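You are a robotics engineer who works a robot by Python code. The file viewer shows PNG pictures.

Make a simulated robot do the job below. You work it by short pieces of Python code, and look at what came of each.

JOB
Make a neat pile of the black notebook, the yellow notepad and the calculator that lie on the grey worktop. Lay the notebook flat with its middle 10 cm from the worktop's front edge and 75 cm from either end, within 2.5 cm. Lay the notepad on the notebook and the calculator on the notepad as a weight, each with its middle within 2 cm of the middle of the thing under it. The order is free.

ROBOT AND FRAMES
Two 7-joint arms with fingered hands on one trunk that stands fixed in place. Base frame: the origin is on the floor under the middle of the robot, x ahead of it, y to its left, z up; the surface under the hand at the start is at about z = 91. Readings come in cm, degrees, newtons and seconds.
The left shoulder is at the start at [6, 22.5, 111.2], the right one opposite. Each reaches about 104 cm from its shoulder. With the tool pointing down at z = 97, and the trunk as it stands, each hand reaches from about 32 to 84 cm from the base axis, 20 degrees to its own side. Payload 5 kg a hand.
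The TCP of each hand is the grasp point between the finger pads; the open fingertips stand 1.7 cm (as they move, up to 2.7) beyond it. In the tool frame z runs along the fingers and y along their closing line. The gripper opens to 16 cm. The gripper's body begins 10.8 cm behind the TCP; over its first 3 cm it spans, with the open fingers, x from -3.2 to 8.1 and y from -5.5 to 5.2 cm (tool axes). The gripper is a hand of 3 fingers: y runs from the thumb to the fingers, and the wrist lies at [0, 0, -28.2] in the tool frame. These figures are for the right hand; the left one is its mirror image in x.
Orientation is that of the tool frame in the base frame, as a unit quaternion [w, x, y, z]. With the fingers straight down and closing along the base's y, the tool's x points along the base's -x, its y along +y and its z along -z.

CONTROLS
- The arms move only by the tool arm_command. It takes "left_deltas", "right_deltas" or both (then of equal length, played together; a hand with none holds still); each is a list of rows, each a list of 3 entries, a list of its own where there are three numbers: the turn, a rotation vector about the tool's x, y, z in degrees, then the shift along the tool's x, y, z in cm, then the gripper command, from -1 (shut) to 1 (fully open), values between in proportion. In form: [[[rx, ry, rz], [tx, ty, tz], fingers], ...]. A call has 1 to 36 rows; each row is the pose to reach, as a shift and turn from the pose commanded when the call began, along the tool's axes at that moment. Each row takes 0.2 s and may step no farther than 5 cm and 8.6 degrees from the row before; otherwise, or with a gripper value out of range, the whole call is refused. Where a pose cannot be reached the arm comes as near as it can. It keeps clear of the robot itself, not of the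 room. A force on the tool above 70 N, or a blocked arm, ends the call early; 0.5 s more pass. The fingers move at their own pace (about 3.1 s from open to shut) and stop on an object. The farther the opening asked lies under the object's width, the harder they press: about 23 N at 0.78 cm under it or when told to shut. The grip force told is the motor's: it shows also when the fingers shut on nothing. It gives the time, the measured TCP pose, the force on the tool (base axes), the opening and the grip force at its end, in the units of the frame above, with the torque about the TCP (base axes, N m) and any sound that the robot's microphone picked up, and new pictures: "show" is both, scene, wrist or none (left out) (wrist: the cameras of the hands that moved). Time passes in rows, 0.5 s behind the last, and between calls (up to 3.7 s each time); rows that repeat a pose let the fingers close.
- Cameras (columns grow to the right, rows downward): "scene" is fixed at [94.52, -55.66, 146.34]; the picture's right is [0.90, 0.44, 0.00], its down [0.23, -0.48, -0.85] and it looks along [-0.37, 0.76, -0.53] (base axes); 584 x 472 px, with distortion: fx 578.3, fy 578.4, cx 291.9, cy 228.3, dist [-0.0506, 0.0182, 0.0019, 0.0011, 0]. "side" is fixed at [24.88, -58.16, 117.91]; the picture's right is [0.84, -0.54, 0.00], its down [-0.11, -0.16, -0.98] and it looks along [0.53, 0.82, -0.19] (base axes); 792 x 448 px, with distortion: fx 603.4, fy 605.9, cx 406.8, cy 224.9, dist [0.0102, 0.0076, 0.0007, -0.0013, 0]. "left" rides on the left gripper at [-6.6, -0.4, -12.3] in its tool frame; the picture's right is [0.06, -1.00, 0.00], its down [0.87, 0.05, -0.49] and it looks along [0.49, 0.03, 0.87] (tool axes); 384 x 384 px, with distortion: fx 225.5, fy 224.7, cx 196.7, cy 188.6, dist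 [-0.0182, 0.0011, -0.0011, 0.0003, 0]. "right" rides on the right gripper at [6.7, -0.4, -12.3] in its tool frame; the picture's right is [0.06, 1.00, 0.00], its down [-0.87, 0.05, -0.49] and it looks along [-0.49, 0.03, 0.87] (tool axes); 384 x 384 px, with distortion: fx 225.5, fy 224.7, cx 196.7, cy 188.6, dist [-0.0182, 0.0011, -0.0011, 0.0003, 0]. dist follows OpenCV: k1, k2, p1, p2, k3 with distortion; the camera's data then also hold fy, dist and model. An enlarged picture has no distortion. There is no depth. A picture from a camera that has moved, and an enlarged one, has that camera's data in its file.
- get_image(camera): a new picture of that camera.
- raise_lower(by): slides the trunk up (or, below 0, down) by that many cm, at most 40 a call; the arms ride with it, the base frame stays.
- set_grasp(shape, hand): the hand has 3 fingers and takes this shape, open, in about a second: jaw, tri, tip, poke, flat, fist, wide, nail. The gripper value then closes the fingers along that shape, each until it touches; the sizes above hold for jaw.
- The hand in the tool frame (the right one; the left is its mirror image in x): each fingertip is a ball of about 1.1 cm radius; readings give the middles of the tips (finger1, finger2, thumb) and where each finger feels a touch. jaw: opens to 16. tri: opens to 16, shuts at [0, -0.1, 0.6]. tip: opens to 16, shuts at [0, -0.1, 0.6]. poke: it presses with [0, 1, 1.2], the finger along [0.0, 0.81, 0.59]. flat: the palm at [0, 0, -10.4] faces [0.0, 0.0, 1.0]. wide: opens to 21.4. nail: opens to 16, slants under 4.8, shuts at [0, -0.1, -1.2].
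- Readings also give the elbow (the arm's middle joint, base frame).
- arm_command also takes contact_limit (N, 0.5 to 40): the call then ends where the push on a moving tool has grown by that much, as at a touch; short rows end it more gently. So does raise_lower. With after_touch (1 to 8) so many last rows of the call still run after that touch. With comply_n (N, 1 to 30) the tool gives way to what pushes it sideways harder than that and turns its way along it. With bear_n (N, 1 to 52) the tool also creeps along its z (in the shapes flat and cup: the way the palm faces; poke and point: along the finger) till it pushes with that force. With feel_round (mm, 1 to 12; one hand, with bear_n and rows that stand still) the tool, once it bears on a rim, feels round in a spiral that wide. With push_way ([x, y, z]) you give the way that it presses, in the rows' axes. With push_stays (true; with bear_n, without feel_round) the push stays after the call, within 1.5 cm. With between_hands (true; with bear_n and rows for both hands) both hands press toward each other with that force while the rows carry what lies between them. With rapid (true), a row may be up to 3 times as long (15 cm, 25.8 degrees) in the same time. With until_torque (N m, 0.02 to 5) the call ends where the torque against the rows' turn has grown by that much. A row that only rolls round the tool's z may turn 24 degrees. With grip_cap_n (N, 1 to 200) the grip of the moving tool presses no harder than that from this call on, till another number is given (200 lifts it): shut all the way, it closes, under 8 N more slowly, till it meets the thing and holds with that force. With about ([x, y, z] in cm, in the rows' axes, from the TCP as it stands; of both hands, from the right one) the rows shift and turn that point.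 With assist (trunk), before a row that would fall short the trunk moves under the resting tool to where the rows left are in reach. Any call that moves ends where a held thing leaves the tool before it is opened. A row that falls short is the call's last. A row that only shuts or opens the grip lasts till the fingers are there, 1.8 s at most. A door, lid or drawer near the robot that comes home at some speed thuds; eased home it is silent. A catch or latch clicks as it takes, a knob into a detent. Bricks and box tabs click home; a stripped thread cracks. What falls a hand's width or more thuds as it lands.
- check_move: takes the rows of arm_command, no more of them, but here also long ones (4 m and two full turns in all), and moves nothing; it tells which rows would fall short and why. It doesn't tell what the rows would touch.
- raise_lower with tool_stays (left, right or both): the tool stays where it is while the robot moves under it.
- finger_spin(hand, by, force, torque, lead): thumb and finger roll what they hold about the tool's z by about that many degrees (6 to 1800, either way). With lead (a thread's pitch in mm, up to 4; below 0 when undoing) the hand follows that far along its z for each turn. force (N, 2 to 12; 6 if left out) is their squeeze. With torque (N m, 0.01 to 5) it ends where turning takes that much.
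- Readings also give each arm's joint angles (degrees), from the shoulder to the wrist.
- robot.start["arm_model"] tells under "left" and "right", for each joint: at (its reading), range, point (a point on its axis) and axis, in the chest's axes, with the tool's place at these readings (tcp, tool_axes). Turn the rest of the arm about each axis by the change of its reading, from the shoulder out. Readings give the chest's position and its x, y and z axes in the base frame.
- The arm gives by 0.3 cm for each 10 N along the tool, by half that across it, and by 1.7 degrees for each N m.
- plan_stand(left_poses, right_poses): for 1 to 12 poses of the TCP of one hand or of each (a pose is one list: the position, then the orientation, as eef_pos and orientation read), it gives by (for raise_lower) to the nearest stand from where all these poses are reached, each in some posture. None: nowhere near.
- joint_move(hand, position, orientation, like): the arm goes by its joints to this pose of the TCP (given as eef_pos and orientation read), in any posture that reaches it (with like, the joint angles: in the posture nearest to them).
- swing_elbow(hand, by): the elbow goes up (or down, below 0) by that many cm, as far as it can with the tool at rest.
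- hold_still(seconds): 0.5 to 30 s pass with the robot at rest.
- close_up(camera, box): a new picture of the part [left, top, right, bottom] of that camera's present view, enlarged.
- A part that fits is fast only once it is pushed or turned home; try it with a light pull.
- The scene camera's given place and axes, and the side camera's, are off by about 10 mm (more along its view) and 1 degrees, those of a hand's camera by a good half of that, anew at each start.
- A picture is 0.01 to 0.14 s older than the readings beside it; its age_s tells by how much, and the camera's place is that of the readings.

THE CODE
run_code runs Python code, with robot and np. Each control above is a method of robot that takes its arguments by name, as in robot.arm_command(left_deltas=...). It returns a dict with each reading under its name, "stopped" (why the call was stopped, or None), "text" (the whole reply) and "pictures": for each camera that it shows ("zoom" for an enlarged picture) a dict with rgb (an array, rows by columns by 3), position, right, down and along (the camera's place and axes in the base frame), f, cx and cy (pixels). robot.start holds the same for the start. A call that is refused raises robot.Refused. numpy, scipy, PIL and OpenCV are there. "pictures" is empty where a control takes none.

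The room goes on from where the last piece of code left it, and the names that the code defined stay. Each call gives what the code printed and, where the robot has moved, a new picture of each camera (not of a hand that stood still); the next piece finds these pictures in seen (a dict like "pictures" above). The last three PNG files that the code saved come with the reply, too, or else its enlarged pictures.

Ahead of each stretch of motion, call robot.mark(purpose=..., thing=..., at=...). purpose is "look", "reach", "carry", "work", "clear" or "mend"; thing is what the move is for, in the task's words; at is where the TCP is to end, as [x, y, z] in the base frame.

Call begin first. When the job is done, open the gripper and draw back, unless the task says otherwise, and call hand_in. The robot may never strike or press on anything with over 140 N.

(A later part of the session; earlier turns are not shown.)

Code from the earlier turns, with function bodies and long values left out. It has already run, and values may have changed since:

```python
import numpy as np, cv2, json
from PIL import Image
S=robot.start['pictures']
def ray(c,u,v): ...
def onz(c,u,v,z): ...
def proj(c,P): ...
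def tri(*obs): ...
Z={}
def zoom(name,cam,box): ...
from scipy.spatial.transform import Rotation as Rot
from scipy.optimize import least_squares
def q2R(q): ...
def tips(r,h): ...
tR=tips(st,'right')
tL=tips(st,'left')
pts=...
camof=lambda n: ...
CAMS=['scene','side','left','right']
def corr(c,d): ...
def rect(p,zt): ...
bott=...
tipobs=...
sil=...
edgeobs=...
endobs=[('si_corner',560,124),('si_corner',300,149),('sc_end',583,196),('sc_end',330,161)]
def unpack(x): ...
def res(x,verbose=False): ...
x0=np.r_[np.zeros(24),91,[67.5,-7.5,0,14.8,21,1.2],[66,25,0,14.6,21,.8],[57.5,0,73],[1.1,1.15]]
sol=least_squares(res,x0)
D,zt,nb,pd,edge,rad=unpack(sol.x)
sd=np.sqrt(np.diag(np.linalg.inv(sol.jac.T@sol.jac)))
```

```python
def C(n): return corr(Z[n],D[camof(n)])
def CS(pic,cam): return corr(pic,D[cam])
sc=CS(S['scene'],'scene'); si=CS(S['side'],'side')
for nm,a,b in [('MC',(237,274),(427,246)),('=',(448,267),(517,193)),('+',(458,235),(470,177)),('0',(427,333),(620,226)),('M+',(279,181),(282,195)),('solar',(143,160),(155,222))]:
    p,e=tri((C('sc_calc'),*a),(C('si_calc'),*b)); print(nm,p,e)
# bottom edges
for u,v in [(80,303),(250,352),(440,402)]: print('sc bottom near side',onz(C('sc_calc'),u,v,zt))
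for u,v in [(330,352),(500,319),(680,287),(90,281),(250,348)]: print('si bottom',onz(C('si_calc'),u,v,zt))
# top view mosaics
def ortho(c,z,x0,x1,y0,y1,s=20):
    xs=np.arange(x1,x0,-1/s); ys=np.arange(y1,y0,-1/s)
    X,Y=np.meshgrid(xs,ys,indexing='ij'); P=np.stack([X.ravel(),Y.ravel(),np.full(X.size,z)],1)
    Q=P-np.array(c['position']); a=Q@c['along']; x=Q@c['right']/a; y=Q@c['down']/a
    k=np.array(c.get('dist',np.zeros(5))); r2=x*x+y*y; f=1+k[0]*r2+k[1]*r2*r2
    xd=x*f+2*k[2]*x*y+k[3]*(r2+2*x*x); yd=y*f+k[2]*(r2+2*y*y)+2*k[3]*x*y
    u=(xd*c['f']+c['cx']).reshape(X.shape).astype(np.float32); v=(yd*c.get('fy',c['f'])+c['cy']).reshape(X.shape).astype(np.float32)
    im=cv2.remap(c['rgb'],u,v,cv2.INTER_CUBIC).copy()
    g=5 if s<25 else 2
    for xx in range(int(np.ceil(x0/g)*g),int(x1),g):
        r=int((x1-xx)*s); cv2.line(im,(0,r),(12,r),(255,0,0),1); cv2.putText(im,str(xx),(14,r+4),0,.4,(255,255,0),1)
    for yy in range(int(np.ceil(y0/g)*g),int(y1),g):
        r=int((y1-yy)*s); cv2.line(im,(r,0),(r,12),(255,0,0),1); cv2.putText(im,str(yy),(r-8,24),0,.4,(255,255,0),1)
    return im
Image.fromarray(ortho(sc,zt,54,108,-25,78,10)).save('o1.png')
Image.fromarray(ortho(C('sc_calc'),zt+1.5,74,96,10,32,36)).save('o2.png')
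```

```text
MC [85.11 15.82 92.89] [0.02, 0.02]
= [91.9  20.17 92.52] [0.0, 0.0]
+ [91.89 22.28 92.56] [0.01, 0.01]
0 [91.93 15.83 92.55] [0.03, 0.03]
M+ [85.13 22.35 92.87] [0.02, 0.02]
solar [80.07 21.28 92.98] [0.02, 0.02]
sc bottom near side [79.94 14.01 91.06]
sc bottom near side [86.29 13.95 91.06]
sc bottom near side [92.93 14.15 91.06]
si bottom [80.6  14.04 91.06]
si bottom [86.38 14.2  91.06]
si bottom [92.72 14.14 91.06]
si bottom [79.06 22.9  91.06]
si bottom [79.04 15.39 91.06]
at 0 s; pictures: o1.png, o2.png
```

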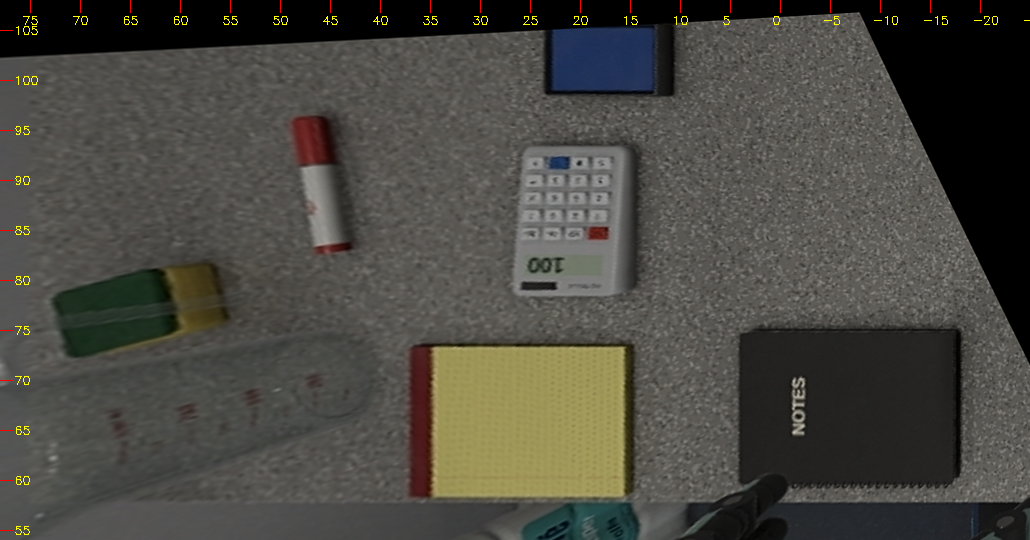

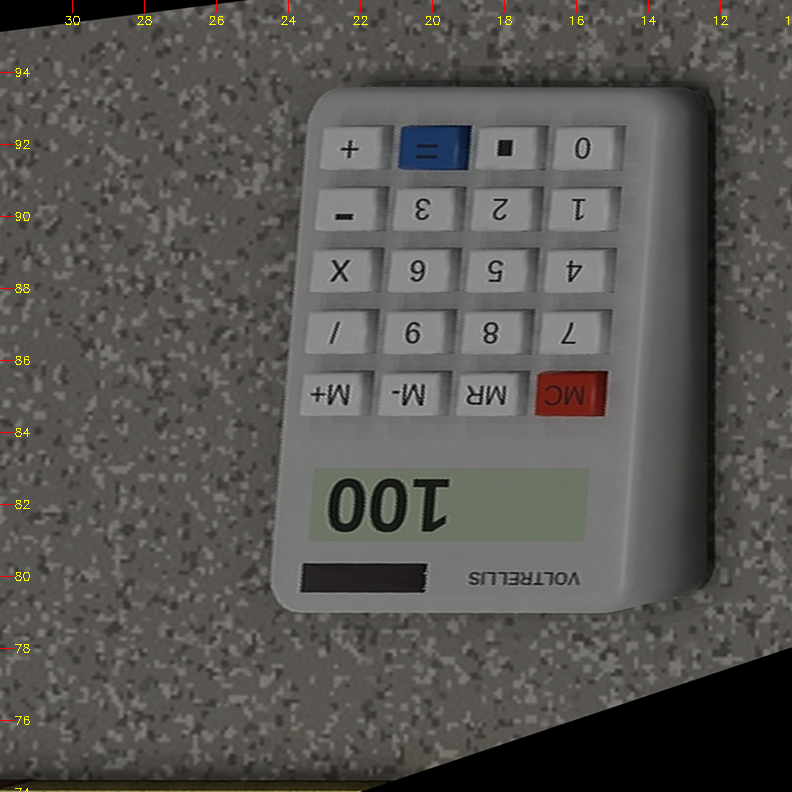

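```python
from scipy.interpolate import PchipInterpolator, CubicHermiteSpline
for u,v in [(165,77),(209,80),(283,86),(340,92)]: print('spiral',onz(C('r_nb'),u,v,zt+.55))
R0=np.array([[-1,0,0],[0,1,0],[0,0,-1.]])
def ori(yaw,pitch=0,roll=0):
    # pitch>0: fingers lean toward the hand's -x side (base +x at yaw 0); roll about tool x
    return Rot.from_euler('z',yaw,degrees=True).as_matrix()@Rot.from_euler('y',-pitch,degrees=True).as_matrix()@R0@Rot.from_euler('x',roll,degrees=True).as_matrix()
def R2q(R):
    q=Rot.from_matrix(R).as_quat(); return [float(q[3]),*map(float,q[:3])]
last=dict(robot.start)
def pose(h): return np.array(last[h+'_eef_pos'],float), q2R(last[h+'_orientation'])
CMD={h:pose(h) for h in('left','right')}
def gv(w,full=16.): return float(np.clip(2*w/full-1,-1,1))
def torows(h,P,Rs,G):
    p0,Rr=CMD[h]; return [[[round(float(a),3) for a in np.degrees(Rot.from_matrix(Rr.T@R).as_rotvec())],[round(float(a),3) for a in Rr.T@(np.array(p)-p0)],float(g)] for p,R,g in zip(P,Rs,G)]
def spline(h,keys,g0):
    # keys: (row number, position, R, grip)
    p0,Rr=CMD[h]; t=[0]+[k[0] for k in keys]
    V=np.array([np.r_[p0,0,0,0,g0]]+[np.r_[k[1],Rot.from_matrix(Rr.T@k[2]).as_rotvec(),k[3]] for k in keys])
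    d=PchipInterpolator(t,V).derivative()(t) if len(t)>2 else np.zeros_like(V)
    d[0]=0;d[-1]=0
    W=CubicHermiteSpline(t,V,d)(np.arange(1,t[-1]+1))
    P=W[:,:3];Rs=[Rr@Rot.from_rotvec(w).as_matrix() for w in W[:,3:6]];G=np.clip(W[:,6],-1,1)
    PP=np.vstack([p0,P]);RR=[Rr]+Rs
    print(h,'max step',np.linalg.norm(np.diff(PP,axis=0),axis=1).max().round(2),max(np.degrees(Rot.from_matrix(a.T@b).magnitude()) for a,b in zip(RR,RR[1:])).round(2))
    return P,Rs,G
def go(left=None,right=None,**kw):
    global last
    a={}
    for h,pl in(('left',left),('right',right)):
        if pl is not None: a[h+'_deltas']=torows(h,*pl)
    r=robot.arm_command(**a,**kw); last=r
    for h,pl in(('left',left),('right',right)):
        if pl is not None:
            CMD[h]=(np.array(pl[0][-1]),pl[1][-1]) if (r['stopped'] is None and 'bear_n' not in kw) else pose(h)
            print(h,{k[len(h)+1:]:v for k,v in r.items() if k.startswith(h)})
    print('t',r['t'],'stopped',r['stopped'],'chest',r.get('chest position'))
    return r
def chk(h,poses):
    r=robot.check_move(**{h+'_deltas':torows(h,[p for p,R in poses],[R for p,R in poses],[1]*len(poses))}); print(r['text'])
print(ori(0,12)[:,2], ori(-90))
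chk('right',[([67.75,-7.6,97],ori(-90)),([67.75,-7.6,93],ori(-90)),([67.7,-.3,93],ori(-90)),([62,-28,112],ori(-90))])
chk('left',[([66.4,25,99],ori(-90)),([66.4,25,93],ori(-90)),([67.9,-.3,94],ori(-90))])
for x,pt in [(84,8),(84,10),(85,10),(85,12),(86,14)]:
    print(x,pt);chk('left',[([x-2,19.06,99],ori(0,pt)),([x,19.06,93.7],ori(0,pt))])
```

```text
spiral [ 59.99 -17.12  91.61]
spiral [ 59.96 -14.68  91.61]
spiral [ 59.96 -10.53  91.61]
spiral [60.02 -7.27 91.61]
[ 0.21  0.   -0.98] [[-0.  1.  0.]
 [ 1.  0.  0.]
 [ 0.  0. -1.]]
every row is in reach
right fingertips at the last pose, as now bent (base frame): [[71.0, -26.5, 111.4], [71.0, -29.5, 111.4], [52.8, -28.0, 111.6]]
every row is in reach
left fingertips at the last pose, as now bent (base frame): [[77.0, -1.8, 93.5], [77.0, 1.2, 93.5], [58.7, -0.3, 93.6]]
84 8
every row is in reach
left fingertips at the last pose, as now bent (base frame): [[85.6, 28.2, 93.4], [82.6, 28.2, 92.9], [84.1, 9.9, 93.3]]
84 10
every row is in reach
left fingertips at the last pose, as now bent (base frame): [[85.6, 28.2, 93.4], [82.6, 28.2, 92.9], [84.1, 9.9, 93.3]]
85 10
every row is in reach
left fingertips at the last pose, as now bent (base frame): [[86.6, 28.2, 93.4], [83.6, 28.2, 92.9], [85.1, 9.9, 93.3]]
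85 12
every row is in reach
left fingertips at the last pose, as now bent (base frame): [[86.6, 28.2, 93.5], [83.7, 28.2, 92.8], [85.1, 9.9, 93.3]]
86 14
every row is in reach
left fingertips at the last pose, as now bent (base frame): [[87.6, 28.2, 93.5], [84.7, 28.2, 92.8], [86.1, 9.9, 93.3]]
at 0 s; pictures: scene, side
```

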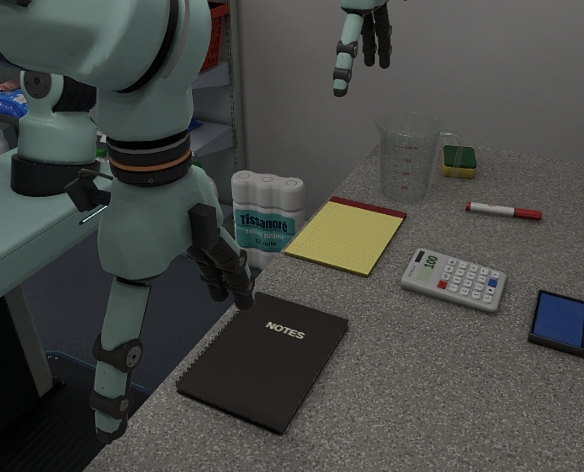

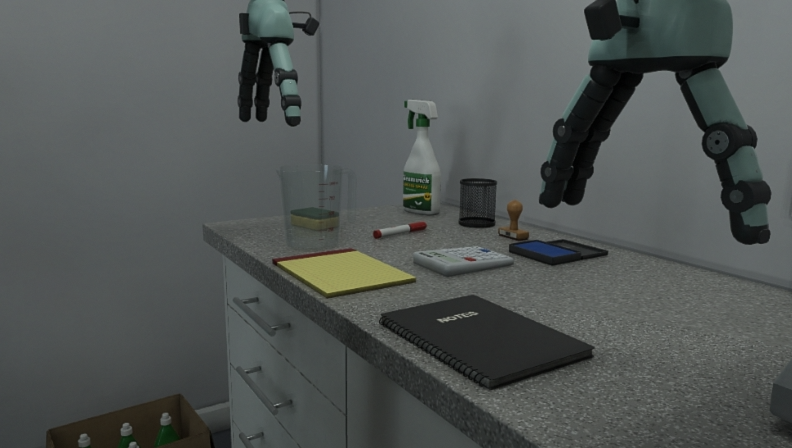

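```python
robot.mark(purpose='reach',thing='black notebook',at=[67.68,-7.6,93.0])
r=go(right=spline('right',[(12,[67.9,-9.0,99.0],ori(-80),1),(17,[67.68,-7.6,95.3],ori(-90),1)],1))
```

```text
right max step 2.36 9.32
Traceback (most recent call last):
  File "code13", line 3, in <module>
    r=go(right=spline('right',[(12,[67.9,-9.0,99.0],ori(-80),1),(17,[67.68,-7.6,95.3],ori(-90),1)],1))
  File "code12", line 32, in go
    r=robot.arm_command(**a,**kw); last=r
Refused: row 6 steps farther than a row can; nothing moved
at 0 s; pictures: scene, side
```

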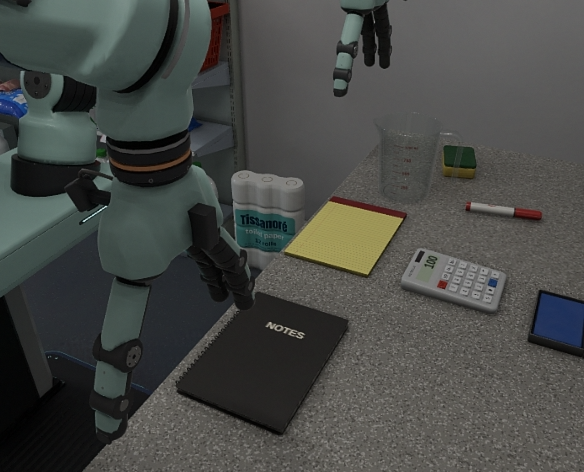

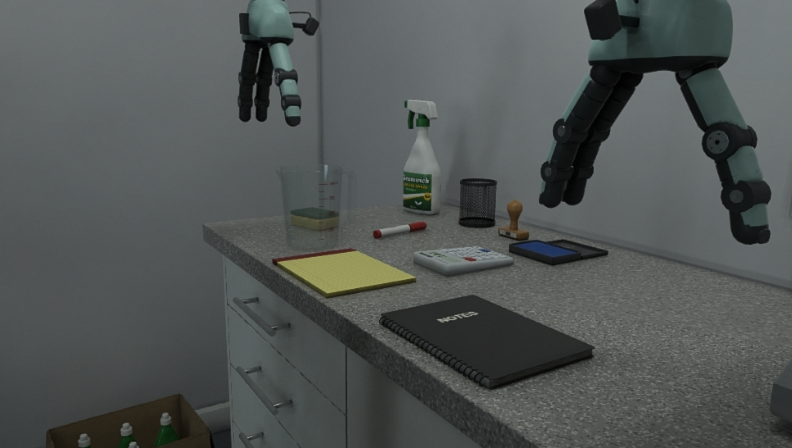

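```python
r=go(right=spline('right',[(14,[67.9,-9.0,99.0],ori(-80),1),(19,[67.68,-7.6,95.3],ori(-90),1)],1))
```

```text
right max step 2.0 7.93
right {'eef_pos': [67.62, -7.63, 95.26], 'orientation': [0.001, 0.706, 0.708, -0.001], 'contact_force': [-0.5, -0.3, -0.1], 'torque': [-0.03, -0.03, -0.03], 'finger_gap': 15.99, 'gripper_force': 0.1, 'shape': 'jaw', 'fingertips': [[1.54, 8.96, 0.62], [-1.4, 9.0, 0.64], [-0.01, -9.18, 0.45]], 'joint angles': [-13.0, 49.5, 6.1, 75.3, -47.9, 75.8, 9.3], 'elbow': [38.1, -22.92, 135.67], "joints allow a turn about the tool's z of": [270.0, -190.0]}
t 4.2 stopped None chest [0.03, -0.01, 111.2]
at 4 s; pictures: scene, right, side
```

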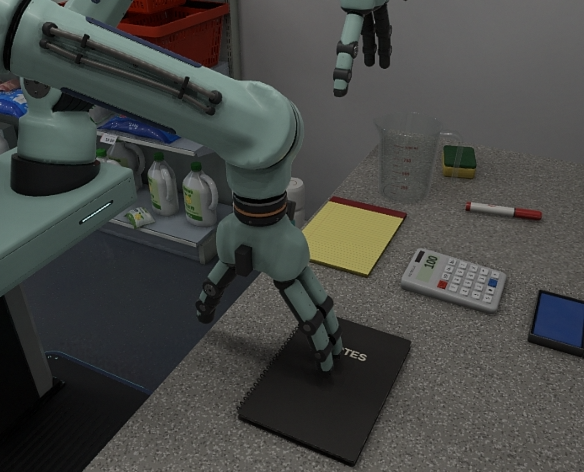

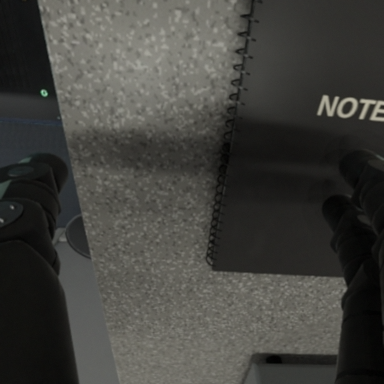

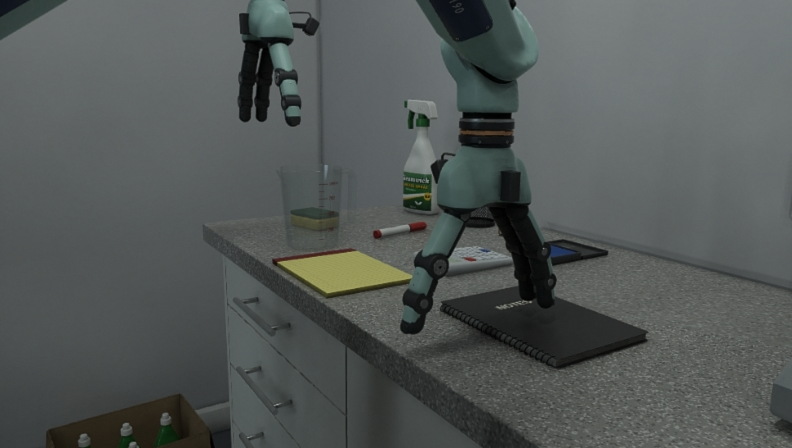

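```python
print(r['text'])
zoom('sc_nb2','scene',[225,300,425,472])
zoom('si_nb2','side',[420,255,660,385])
Image.fromarray(ortho(CS(seen['scene'],'scene'),zt,54,108,-25,78,10)).save('o1.png')
```

```text
t: 4.2
left_eef_pos: [61.42, 40.34, 115.33]
left_orientation: [0.0, 0.0, 1.0, 0.001]
left_contact_force: [0.0, 0.4, 0.1]
left_torque: [-0.02, -0.01, 0.02]
left_finger_gap: 15.96
left_gripper_force: 0.1
left_shape: jaw
left_fingertips: [[-1.56, 9.13, 0.62], [1.53, 9.07, 0.66], [0.0, -9.21, 0.47]]
left_joint angles: [3.6, 24.5, -3.7, 69.4, -49.7, 101.1, 53.4]
left_elbow: [26.34, 36.08, 143.5]
right_eef_pos: [67.62, -7.63, 95.26]
right_orientation: [0.001, 0.706, 0.708, -0.001]
right_contact_force: [-0.5, -0.3, -0.1]
right_torque: [-0.03, -0.03, -0.03]
right_finger_gap: 15.99
right_gripper_force: 0.1
right_shape: jaw
right_fingertips: [[1.54, 8.96, 0.62], [-1.4, 9.0, 0.64], [-0.01, -9.18, 0.45]]
right_joint angles: [-13.0, 49.5, 6.1, 75.3, -47.9, 75.8, 9.3]
right_elbow: [38.1, -22.92, 135.67]
right joints allow a turn about the tool's z of: [270.0, -190.0]
trunk travel left (down, up): [-50.0, 9.0]
chest position: [0.03, -0.01, 111.2]
chest axes: [[1.0, 0.0, -0.0001], [0.0, 1.0, 0.0], [0.0001, 0.0, 1.0]]
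sc_nb2 (475, 584, 3) {'position': array([ 94.52, -55.66, 146.34]), 'right': array([0.9 , 0.44, 0.  ]), 'down': array([ 0.23, -0.48, -0.85]), 'along': array([-0.37,  0.76, -0.53]), 'f': 1579.6, 'cx': 201.0, 'cy': -195.9, 'age_s': 0.033}
si_nb2 (447, 792, 3) {'position': array([ 24.88, -58.16, 117.91]), 'right': array([ 0.84, -0.54,  0.  ]), 'down': array([-0.11, -0.16, -0.98]), 'along': array([ 0.53,  0.82, -0.19]), 'f': 1992.7, 'cx': -43.8, 'cy': -88.8, 'age_s': 0.042}
at 4 s; pictures: sc_nb2.png, si_nb2.png, o1.png
```

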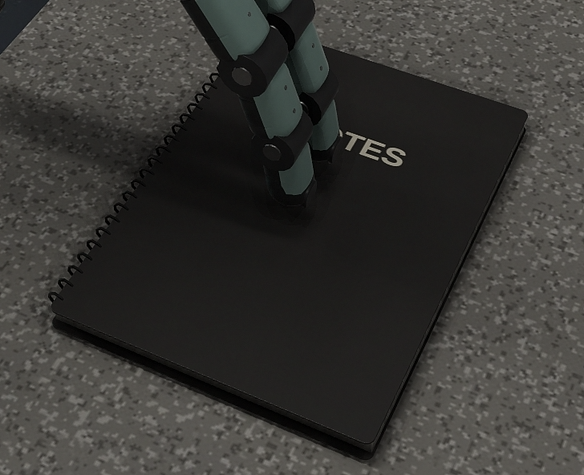

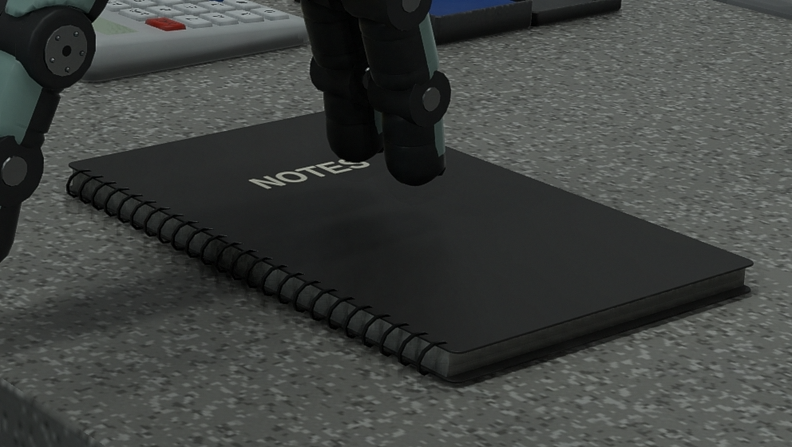

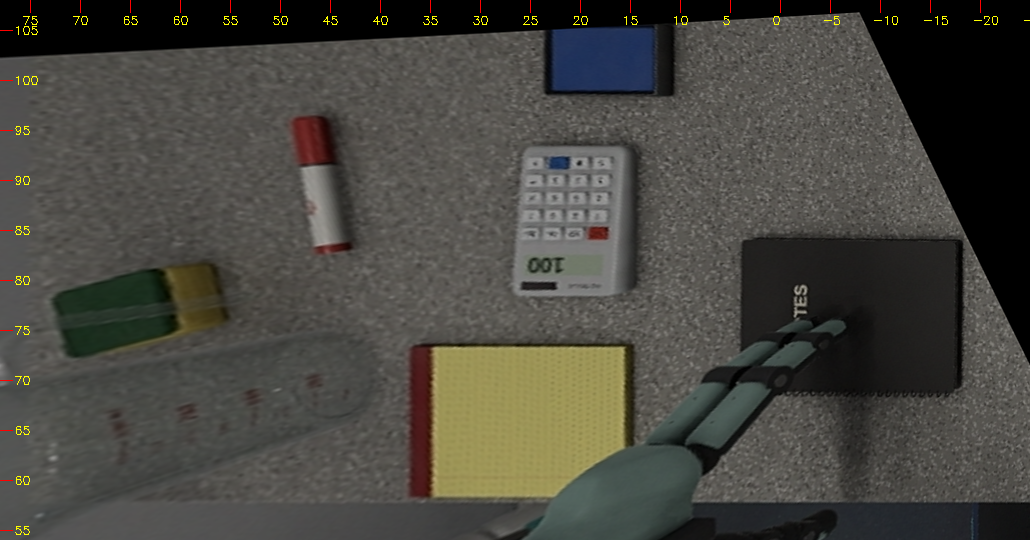

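```python
def fitrect(obs,p0,z0=None):
    z0=zt if z0 is None else z0
    def f(x):
        G=rect([*x,*p0[3:]],z0); return np.concatenate([proj(c,G[k])[0]-[u,v] for c,k,u,v in obs])
    s=least_squares(f,p0[:3]); return s.x,s.fun
x,e=fitrect([(C('sc_nb2'),'FR',50,311),(C('sc_nb2'),'RR',373,448),(C('sc_nb2'),'RL',529,112),(C('si_nb2'),'FL',66,164),(C('si_nb2'),'FR',452,354),(C('si_nb2'),'RR',758,264)],[77,-7.6,0,*nb[3:]])
print(x,e); nb2=np.r_[x,nb[3:]]
cr=CS(seen['right'],'right')
print('wrist FR corner',onz(cr,213,270,zt+1.06),'spiral',onz(cr,206,258,zt+.55),onz(cr,238,35,zt+.55),'edge',onz(cr,41,0,zt),onz(cr,118,383,zt))
chk('right',[([x[0]-.25,x[1],95.3],ori(-90)),([x[0]-.25,x[1],92.8],ori(-90)),([67.6,-.3,94],ori(-90))])
```

```text
[76.91 -7.77 -0.66] [-0.81 -0.41 -0.55 -0.5   1.81  1.5  -1.48 -0.13  1.56  0.33 -0.8  -0.58]
wrist FR corner [ 69.65 -18.22  92.12] spiral [ 68.93 -17.24  91.61] [69.12 -0.01 91.61] edge [58.28  0.92 91.06] [ 57.59 -46.76  91.06]
every row is in reach
right fingertips at the last pose, as now bent (base frame): [[76.6, 1.2, 93.5], [76.6, -1.8, 93.5], [58.4, -0.3, 93.6]]
at 4 s; pictures: scene, side
```

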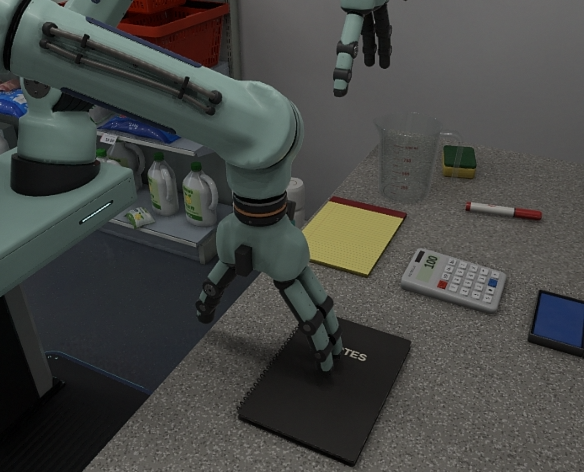

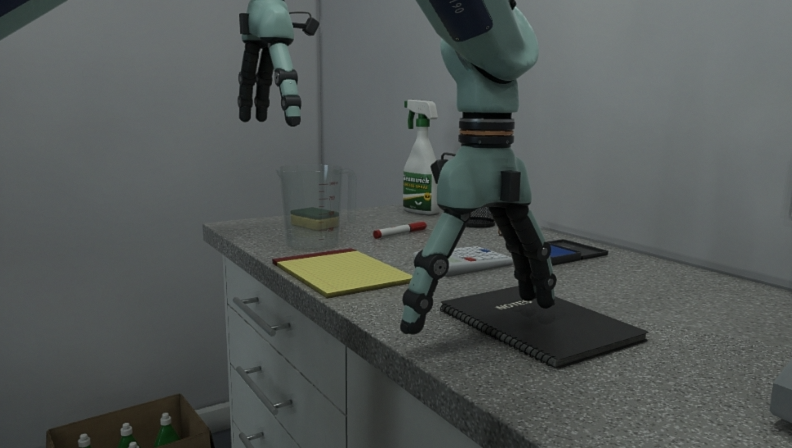

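```python
robot.mark(purpose='reach',thing='black notebook',at=[76.7,-7.8,93.0])
r=go(right=spline('right',[(5,[75.6,-7.75,95.4],ori(-90.5),1),(8,[76.72,-7.77,94.6],ori(-90.66),1)],1))
```

```text
right max step 2.21 0.13
right {'eef_pos': [76.74, -7.76, 94.71], 'orientation': [-0.002, 0.711, 0.704, -0.001], 'contact_force': [-0.1, -0.2, 0.8], 'torque': [-0.02, -0.01, 0.0], 'finger_gap': 15.99, 'gripper_force': 0.1, 'shape': 'jaw', 'fingertips': [[1.54, 8.96, 0.62], [-1.4, 9.0, 0.64], [-0.01, -9.18, 0.45]], 'joint angles': [-13.1, 65.7, 3.0, 42.2, -50.7, 93.9, -7.2], 'elbow': [43.12, -18.52, 126.52], "joints allow a turn about the tool's z of": [190.0, -170.0]}
t 6.2 stopped None chest [0.03, 0.0, 111.2]
at 6 s; pictures: scene, right, side
```

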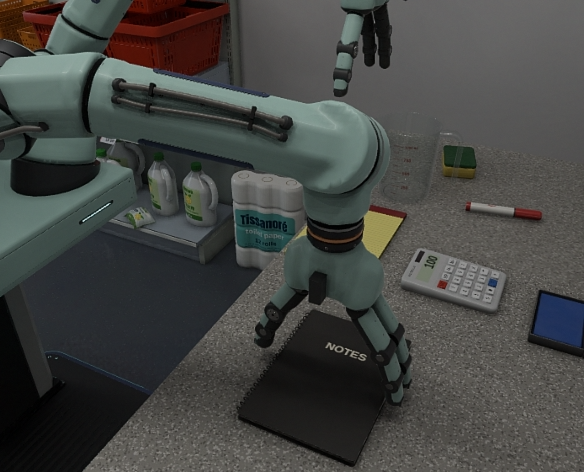

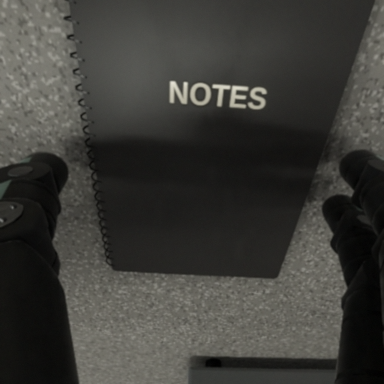

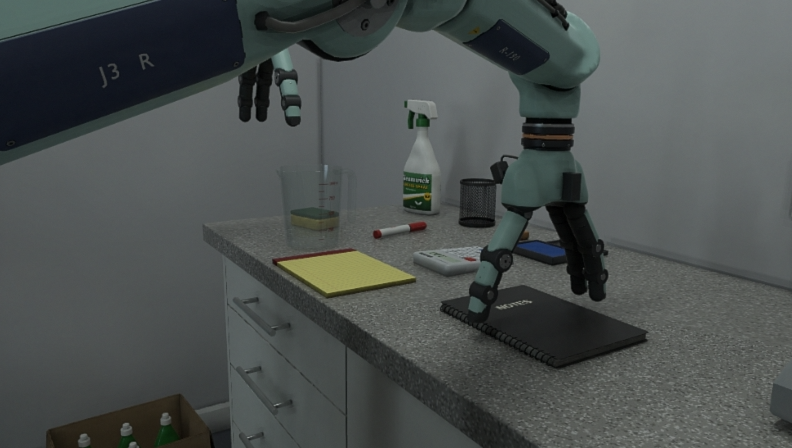

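```python
zoom('r_nb3','right',[60,60,360,360])
cr=CS(seen['right'],'right')
im=Image.fromarray(ortho(cr,zt+1.06,66,88,-21,3,36)); im.save('o1.png')
print('rear edge',[onz(cr,u,v,zt+1.06) for u,v in [(374,0),(277,277)]],'front',onz(cr,113,270,zt+1.06),[onz(cr,u,v,zt+.55) for u,v in [(106,258),(80,118),(67,38)]])
print(tips(r,'right'))
```

```text
r_nb3 (384, 384, 3) {'position': array([ 76.41,  -1.06, 107.02]), 'right': array([ 1.  ,  0.05, -0.  ]), 'down': array([ 0.05, -0.87,  0.49]), 'along': array([ 0.02, -0.49, -0.87]), 'f': 282.5, 'cx': 174.8, 'cy': 163.4, 'age_s': 0.018}
rear edge [array([84.52,  1.66, 92.12]), array([ 84.31, -18.21,  92.12])] front [ 69.47 -18.12  92.12] [array([ 68.81, -17.2 ,  91.61]), array([68.93, -4.95, 91.61]), array([69.04, -0.72, 91.61])]
[[85.71 -6.31 94.05]
 [85.72 -9.25 94.03]
 [67.56 -7.68 94.3 ]]
at 6 s; pictures: r_nb3.png, o1.png
```

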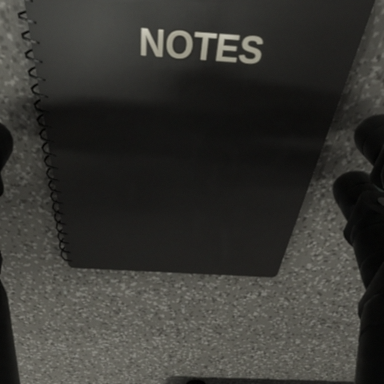

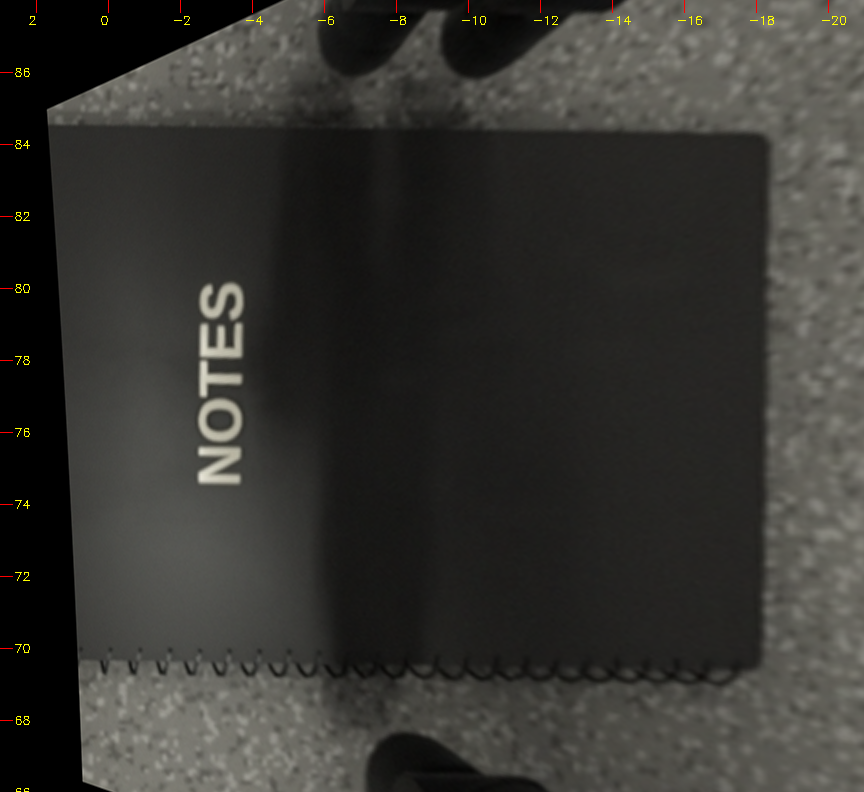

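```python
Rn=ori(-90.66)
zs=[94.2,93.8,93.45,93.15,92.95,92.8,92.68,92.56]
r=go(right=([[76.72,-7.77,z] for z in zs],[Rn]*len(zs),[1]*len(zs)),contact_limit=2.5)
```

```text
right {'eef_pos': [76.77, -7.67, 92.67], 'orientation': [-0.001, 0.712, 0.703, -0.002], 'contact_force': [-1.0, -0.2, 0.2], 'torque': [-0.01, -0.03, 0.01], 'finger_gap': 15.99, 'gripper_force': 0.1, 'shape': 'jaw', 'fingertips': [[1.54, 8.96, 0.62], [-1.4, 9.0, 0.64], [-0.01, -9.18, 0.45]], 'touch': [[1.5, 8.97, 1.73], [-1.55, 8.99, 1.7], None], 'joint angles': [-12.5, 66.5, 3.2, 43.8, -50.0, 90.9, -5.5], 'elbow': [43.21, -18.64, 125.96], "joints allow a turn about the tool's z of": [220.0, -170.0]}
t 8.1 stopped None chest [0.03, 0.0, 111.2]
at 8 s; pictures: scene, right, side
```

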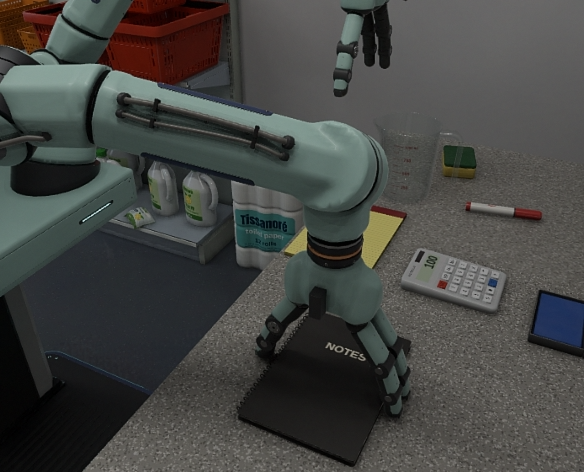

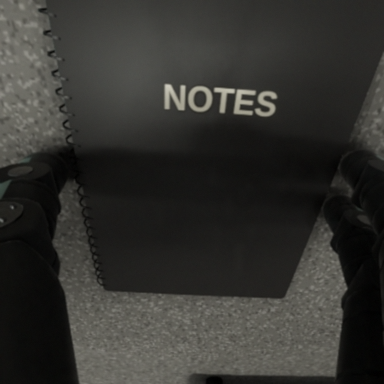

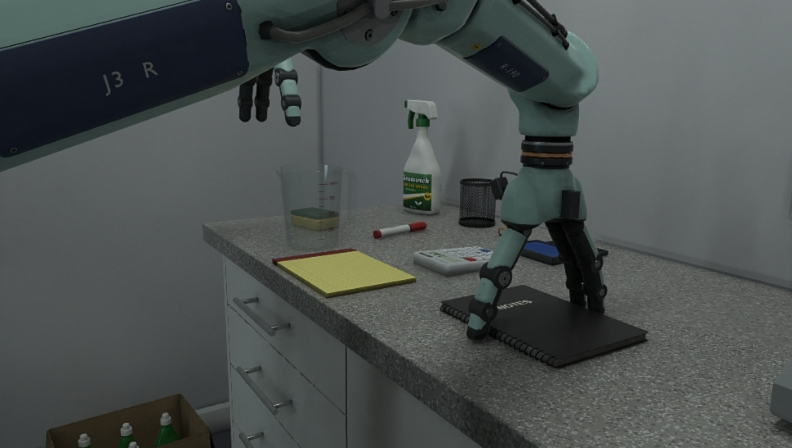

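```python
zs=[92.66,92.75,92.8,92.8,92.8]
r=go(right=([[76.72,-7.77,z] for z in zs],[Rn]*len(zs),[gv(15.2),gv(14.4),gv(13.9),gv(13.9),gv(13.9)]))
```

```text
right {'eef_pos': [76.71, -7.69, 92.82], 'orientation': [-0.001, 0.711, 0.703, -0.003], 'contact_force': [-0.3, 0.9, -2.4], 'mean force': [-0.17, -0.22, -0.12], 'torque': [0.01, 0.01, 0.0], 'finger_gap': 15.58, 'gripper_force': 23.2, 'shape': 'jaw', 'fingertips': [[1.52, 8.56, 0.84], [-1.46, 8.66, 0.83], [0.02, -8.66, 0.53]], 'touch': [[1.46, 7.75, 0.56], [-1.58, 7.67, 0.55], [0.02, -7.78, 0.67]], 'joint angles': [-12.6, 66.4, 3.1, 43.6, -50.1, 91.2, -5.7], 'elbow': [43.75, -18.86, 125.83], "joints allow a turn about the tool's z of": [190.0, -170.0]}
t 10.1 stopped None chest [0.06, 0.0, 111.19]
at 10 s; pictures: scene, right, side
```

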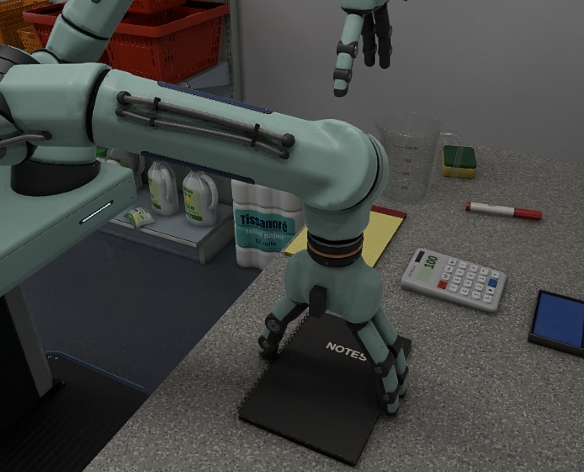

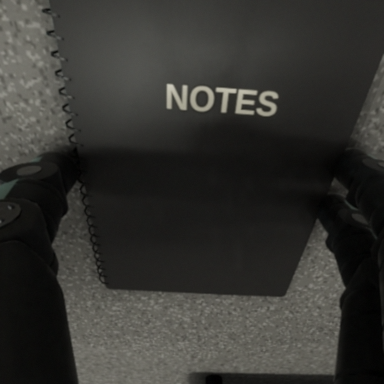

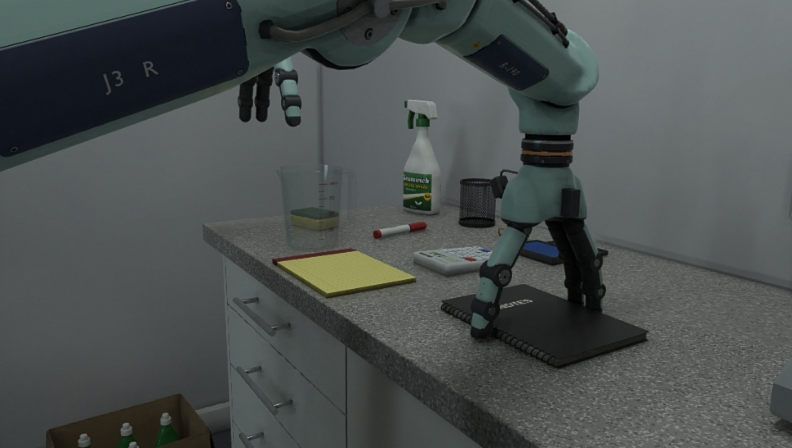

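```python
g=gv(13.9)
robot.mark(purpose='carry',thing='black notebook',at=[67.7,-0.15,92.8])
r=go(right=spline('right',[(4,[76.5,-7.6,94.2],Rn,g),(9,[72.2,-3.95,94.6],ori(-90.3),g),(14,[67.9,-0.3,94.0],ori(-90),g),(17,[67.72,-0.18,93.3],ori(-90),g)],g))
```

```text
right max step 1.45 0.09
right {'eef_pos': [67.63, -0.19, 93.36], 'orientation': [0.0, 0.708, 0.706, -0.002], 'contact_force': [0.1, 0.8, -2.9], 'torque': [-0.04, 0.02, 0.0], 'finger_gap': 15.58, 'gripper_force': 22.6, 'shape': 'jaw', 'fingertips': [[1.52, 8.56, 0.84], [-1.58, 8.53, 0.83], [0.02, -8.66, 0.53]], 'touch': [[1.48, 7.64, 0.64], [-1.45, 7.78, 0.57], [-0.04, -7.8, 0.57]], 'joint angles': [-18.2, 55.9, 6.5, 69.7, -48.2, 77.0, 14.3], 'elbow': [39.47, -18.28, 133.37], "joints allow a turn about the tool's z of": [260.0, -190.0]}
t 13.9 stopped None chest [0.05, -0.01, 111.16]
at 14 s; pictures: scene, right, side
```

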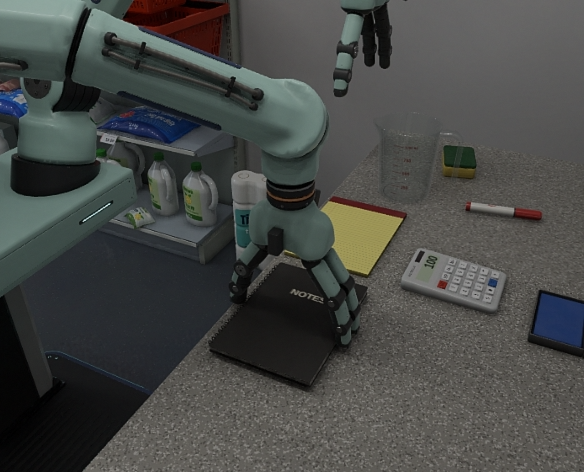

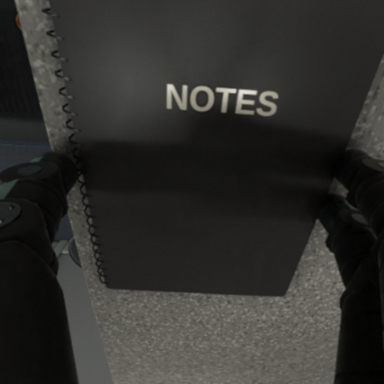

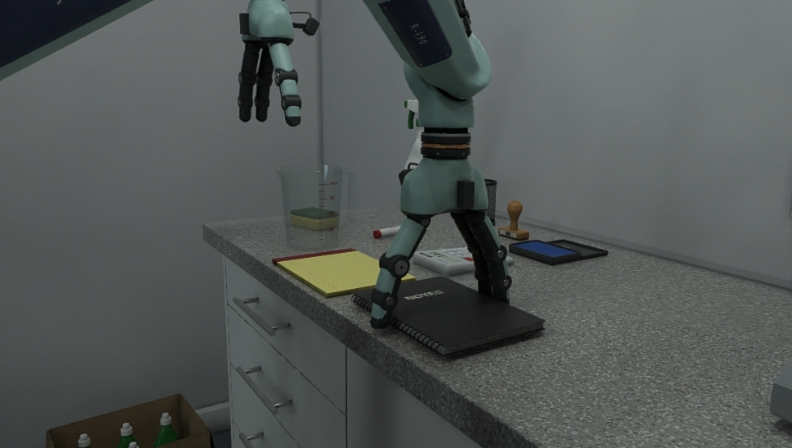

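```python
Rq=ori(-90)
zs=[93.05,92.87,92.76]
r=go(right=([[67.75,-0.18,z] for z in zs],[Rq]*3,[g]*3))
robot.mark(purpose='clear',thing='black notebook',at=[67.7,-0.2,92.8])
r=go(right=([[67.75,-0.18,92.78]]*3,[Rq]*3,[1]*3))
```

```text
right {'eef_pos': [67.72, -0.15, 92.91], 'orientation': [0.0, 0.708, 0.706, -0.002], 'contact_force': [-0.9, 0.2, -3.7], 'torque': [0.0, 0.03, 0.05], 'finger_gap': 15.58, 'gripper_force': 23.2, 'shape': 'jaw', 'fingertips': [[1.52, 8.56, 0.84], [-1.58, 8.53, 0.83], [0.02, -8.66, 0.53]], 'touch': [[1.47, 7.67, 0.59], [-1.49, 7.58, 0.59], [0.01, -7.82, 0.6]], 'joint angles': [-18.1, 56.3, 6.5, 69.7, -48.2, 76.5, 14.5], 'elbow': [39.52, -18.38, 133.12], "joints allow a turn about the tool's z of": [260.0, -190.0]}
t 14.8 stopped None chest [0.05, 0.0, 111.16]
right {'eef_pos': [67.64, -0.17, 92.85], 'orientation': [0.0, 0.708, 0.706, -0.002], 'contact_force': [0.2, -0.2, 1.5], 'mean force': [0.38, 0.06, 0.24], 'torque': [-0.02, -0.02, 0.03], 'finger_gap': 15.98, 'gripper_force': 0.0, 'shape': 'jaw', 'fingertips': [[1.49, 8.83, 0.79], [-1.54, 8.86, 0.74], [0.09, -8.96, 0.58]], 'touch': [[1.54, 7.76, 0.54], [-1.47, 7.71, 0.59], [0.02, -7.78, 0.66]], 'joint angles': [-18.1, 56.3, 6.5, 69.8, -48.1, 76.4, 14.6], 'elbow': [39.44, -18.36, 133.07], "joints allow a turn about the tool's z of": [260.0, -190.0]}
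t 16.5 stopped None chest [0.03, 0.0, 111.16]
at 17 s; pictures: scene, right, side
```

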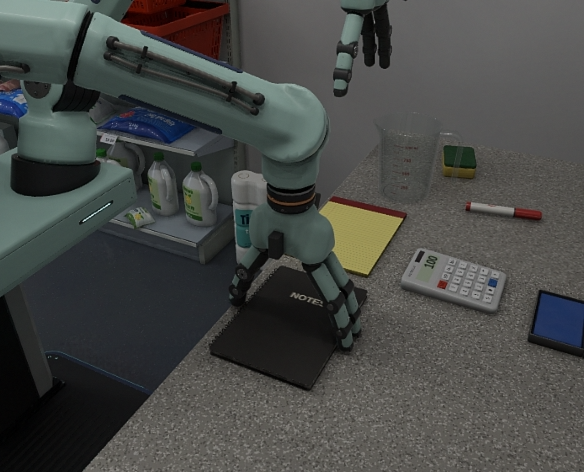

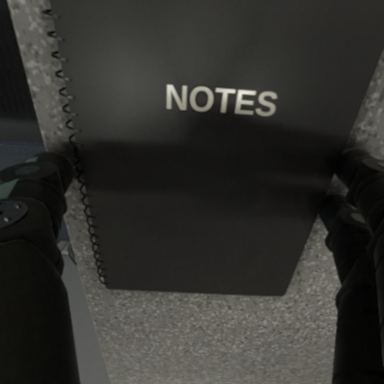

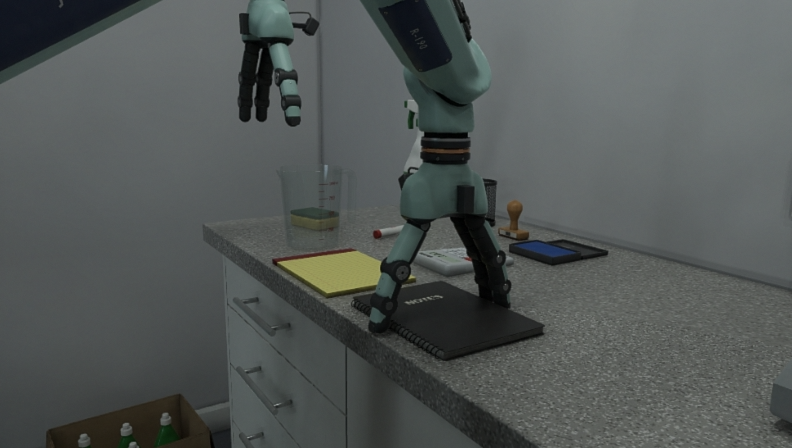

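```python
jb=onz(C('sc_end'),131,268,zt); print('jug base',jb)
print('jug rim',tri((C('sc_end'),57,93),(si,277.5,170)), [onz(C('sc_end'),u,v,106) for u,v in[(229,107),(150,71),(150,131)]])
pl=spline('left',[(10,[64.5,28,110.5],ori(-56),1),(15,[66.3,25.2,101],ori(-85),1),(20,[66.41,25.05,94.5],ori(-90),1)],1)
# clearance of the left hand from the jug
hp=np.array([[x,y,z] for x in(-3.5,3.5) for y in(-10.4,0,10.1) for z in(1.7,-5,-10)])
dm=[]
for p,R in zip(pl[0],pl[1]):
    W=p+hp@R.T; dr=np.maximum(np.linalg.norm(W[:,:2]-jb[:2],axis=1)-7,0); dz=np.maximum(W[:,2]-107,0); dm.append(np.hypot(dr,dz).min())
print('jug clearance',min(dm))
pr=spline('right',[(5,[67.7,-0.18,95.2],Rq,1),(9,[67.2,-3.5,100],Rq,1),(20,[62,-30,108],Rq,1)],1)
pr[0][:5,:2]=[67.72,-0.18]
assert min(dm)>3
robot.mark(purpose='reach',thing='yellow notepad',at=[66.4,25.05,92.8])
r=go(left=pl,right=pr)
```

```text
jug base [70.35 44.79 91.06]
jug rim (array([ 63.4 ,  43.43, 105.49]), [0.09, 0.09]) [array([ 76.31,  44.87, 106.  ]), array([ 68.92,  49.53, 106.  ]), array([ 72.32,  37.96, 106.  ])]
left max step 2.37 7.44
jug clearance 2.1993303160547604
right max step 3.52 0.0
Traceback (most recent call last):
  File "code23", line 13, in <module>
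    assert min(dm)>3
           ^^^^^^^^^
AssertionError
at 17 s; pictures: none, as the robot has not moved
```

```python
def jugclear(pl):
    dm=[]
    for p,R in zip(pl[0],pl[1]):
        W=p+hp@R.T; dr=np.maximum(np.linalg.norm(W[:,:2]-jb[:2],axis=1)-7,0); dz=np.maximum(W[:,2]-106.5,0); dm.append(np.hypot(dr,dz).min())
    return min(dm)
pl=spline('left',[(9,[64.2,27.2,112.8],ori(-50),1),(15,[66.3,25.1,102],ori(-85),1),(20,[66.41,25.05,94.5],ori(-90),1)],1)
print(jugclear(pl)); assert jugclear(pl)>4
robot.mark(purpose='reach',thing='yellow notepad',at=[66.4,25.05,92.8])
r=go(left=pl,right=pr)
```

```text
left max step 2.28 7.36
4.518098371424601
left {'eef_pos': [66.48, 25.13, 94.55], 'orientation': [-0.001, 0.707, 0.707, 0.0], 'contact_force': [0.1, 0.3, 0.6], 'torque': [0.01, 0.02, 0.03], 'finger_gap': 15.96, 'gripper_force': 0.1, 'shape': 'jaw', 'fingertips': [[-1.56, 9.13, 0.62], [1.53, 9.07, 0.66], [0.0, -9.21, 0.47]], 'joint angles': [5.9, 40.8, 11.5, 83.3, -51.9, 72.7, -0.6], 'elbow': [35.19, 34.05, 136.65], "joints allow a turn about the tool's z of": [180.0, -290.0]}
right {'eef_pos': [62.01, -30.02, 108.09], 'orientation': [0.0, 0.707, 0.707, -0.001], 'contact_force': [-0.3, 0.6, 0.5], 'torque': [-0.04, 0.01, 0.01], 'finger_gap': 15.98, 'gripper_force': 0.1, 'shape': 'jaw', 'fingertips': [[1.57, 8.92, 0.63], [-1.51, 8.96, 0.64], [0.03, -9.18, 0.51]], 'joint angles': [-0.7, 26.5, 1.4, 82.8, -46.8, 86.4, -16.3], 'elbow': [27.35, -34.1, 143.21], "joints allow a turn about the tool's z of": [300.0, -160.0]}
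t 20.9 stopped None chest [0.06, 0.0, 111.16]
at 21 s; pictures: scene, right, left, side
```

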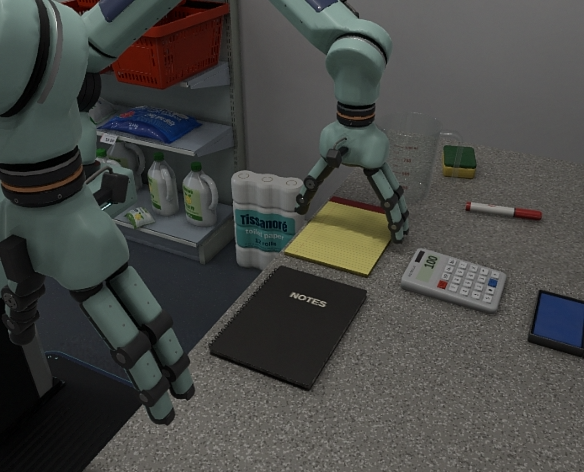

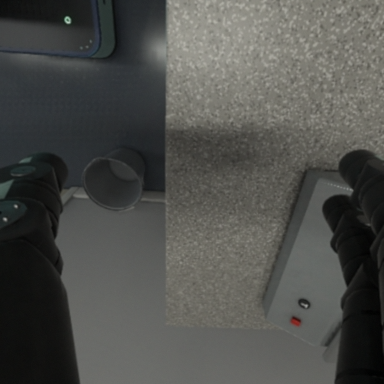

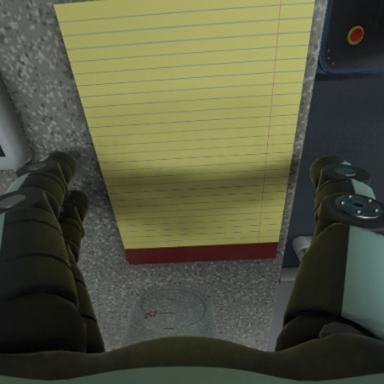

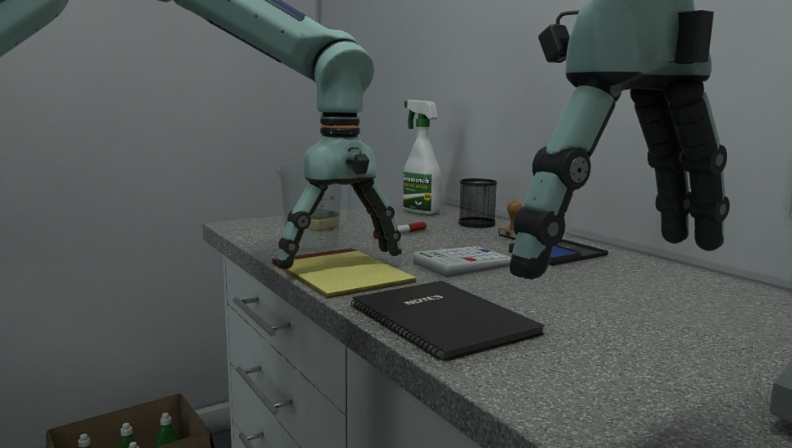

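```python
cr=CS(seen['right'],'right'); cl=CS(seen['left'],'left')
print('right corner',onz(cr,165,325,zt),onz(cr,260,329,zt),onz(cr,166,0,zt))
print('pad',[onz(cl,u,v,zt+.73) for u,v in [(55,5),(128,264),(276,258),(315,0)]],'edge',onz(cl,327,0,zt),onz(cl,276,345,zt))
print(tips(r,'left'))
zoom('r_end','right',[140,280,290,370])
zoom('sc_nb4','scene',[195,245,385,400])
zoom('si_nb4','side',[335,260,565,380])
```

```text
right corner [ 57.5  -74.66  91.06] [ 78.76 -74.96  91.06] [ 57.91 -18.56  91.06]
pad [array([73.67, 14.82, 91.79]), array([73.8 , 35.43, 91.79]), array([59.04, 35.47, 91.79]), array([59.15, 15.45, 91.79])] edge [58.13 15.36 91.06] [56.62 53.89 91.06]
[[75.61 23.57 93.91]
 [75.55 26.66 93.88]
 [57.27 25.13 94.09]]
r_end (384, 384, 3) {'position': array([ 61.59, -23.4 , 120.36]), 'right': array([ 1.  ,  0.06, -0.  ]), 'down': array([ 0.05, -0.87,  0.49]), 'along': array([ 0.03, -0.49, -0.87]), 'f': 568.4, 'cx': 145.0, 'cy': -130.7, 'age_s': 0.047}
sc_nb4 (475, 584, 3) {'position': array([ 94.52, -55.66, 146.34]), 'right': array([0.9 , 0.44, 0.  ]), 'down': array([ 0.23, -0.48, -0.85]), 'along': array([-0.37,  0.76, -0.53]), 'f': 1763.8, 'cx': 298.1, 'cy': -51.1, 'age_s': 0.016}
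si_nb4 (447, 792, 3) {'position': array([ 24.88, -58.16, 117.91]), 'right': array([ 0.84, -0.54,  0.  ]), 'down': array([-0.11, -0.16, -0.98]), 'along': array([ 0.53,  0.82, -0.19]), 'f': 2077.5, 'cx': 247.1, 'cy': -102.2, 'age_s': 0.025}
at 21 s; pictures: r_end.png, sc_nb4.png, si_nb4.png
```

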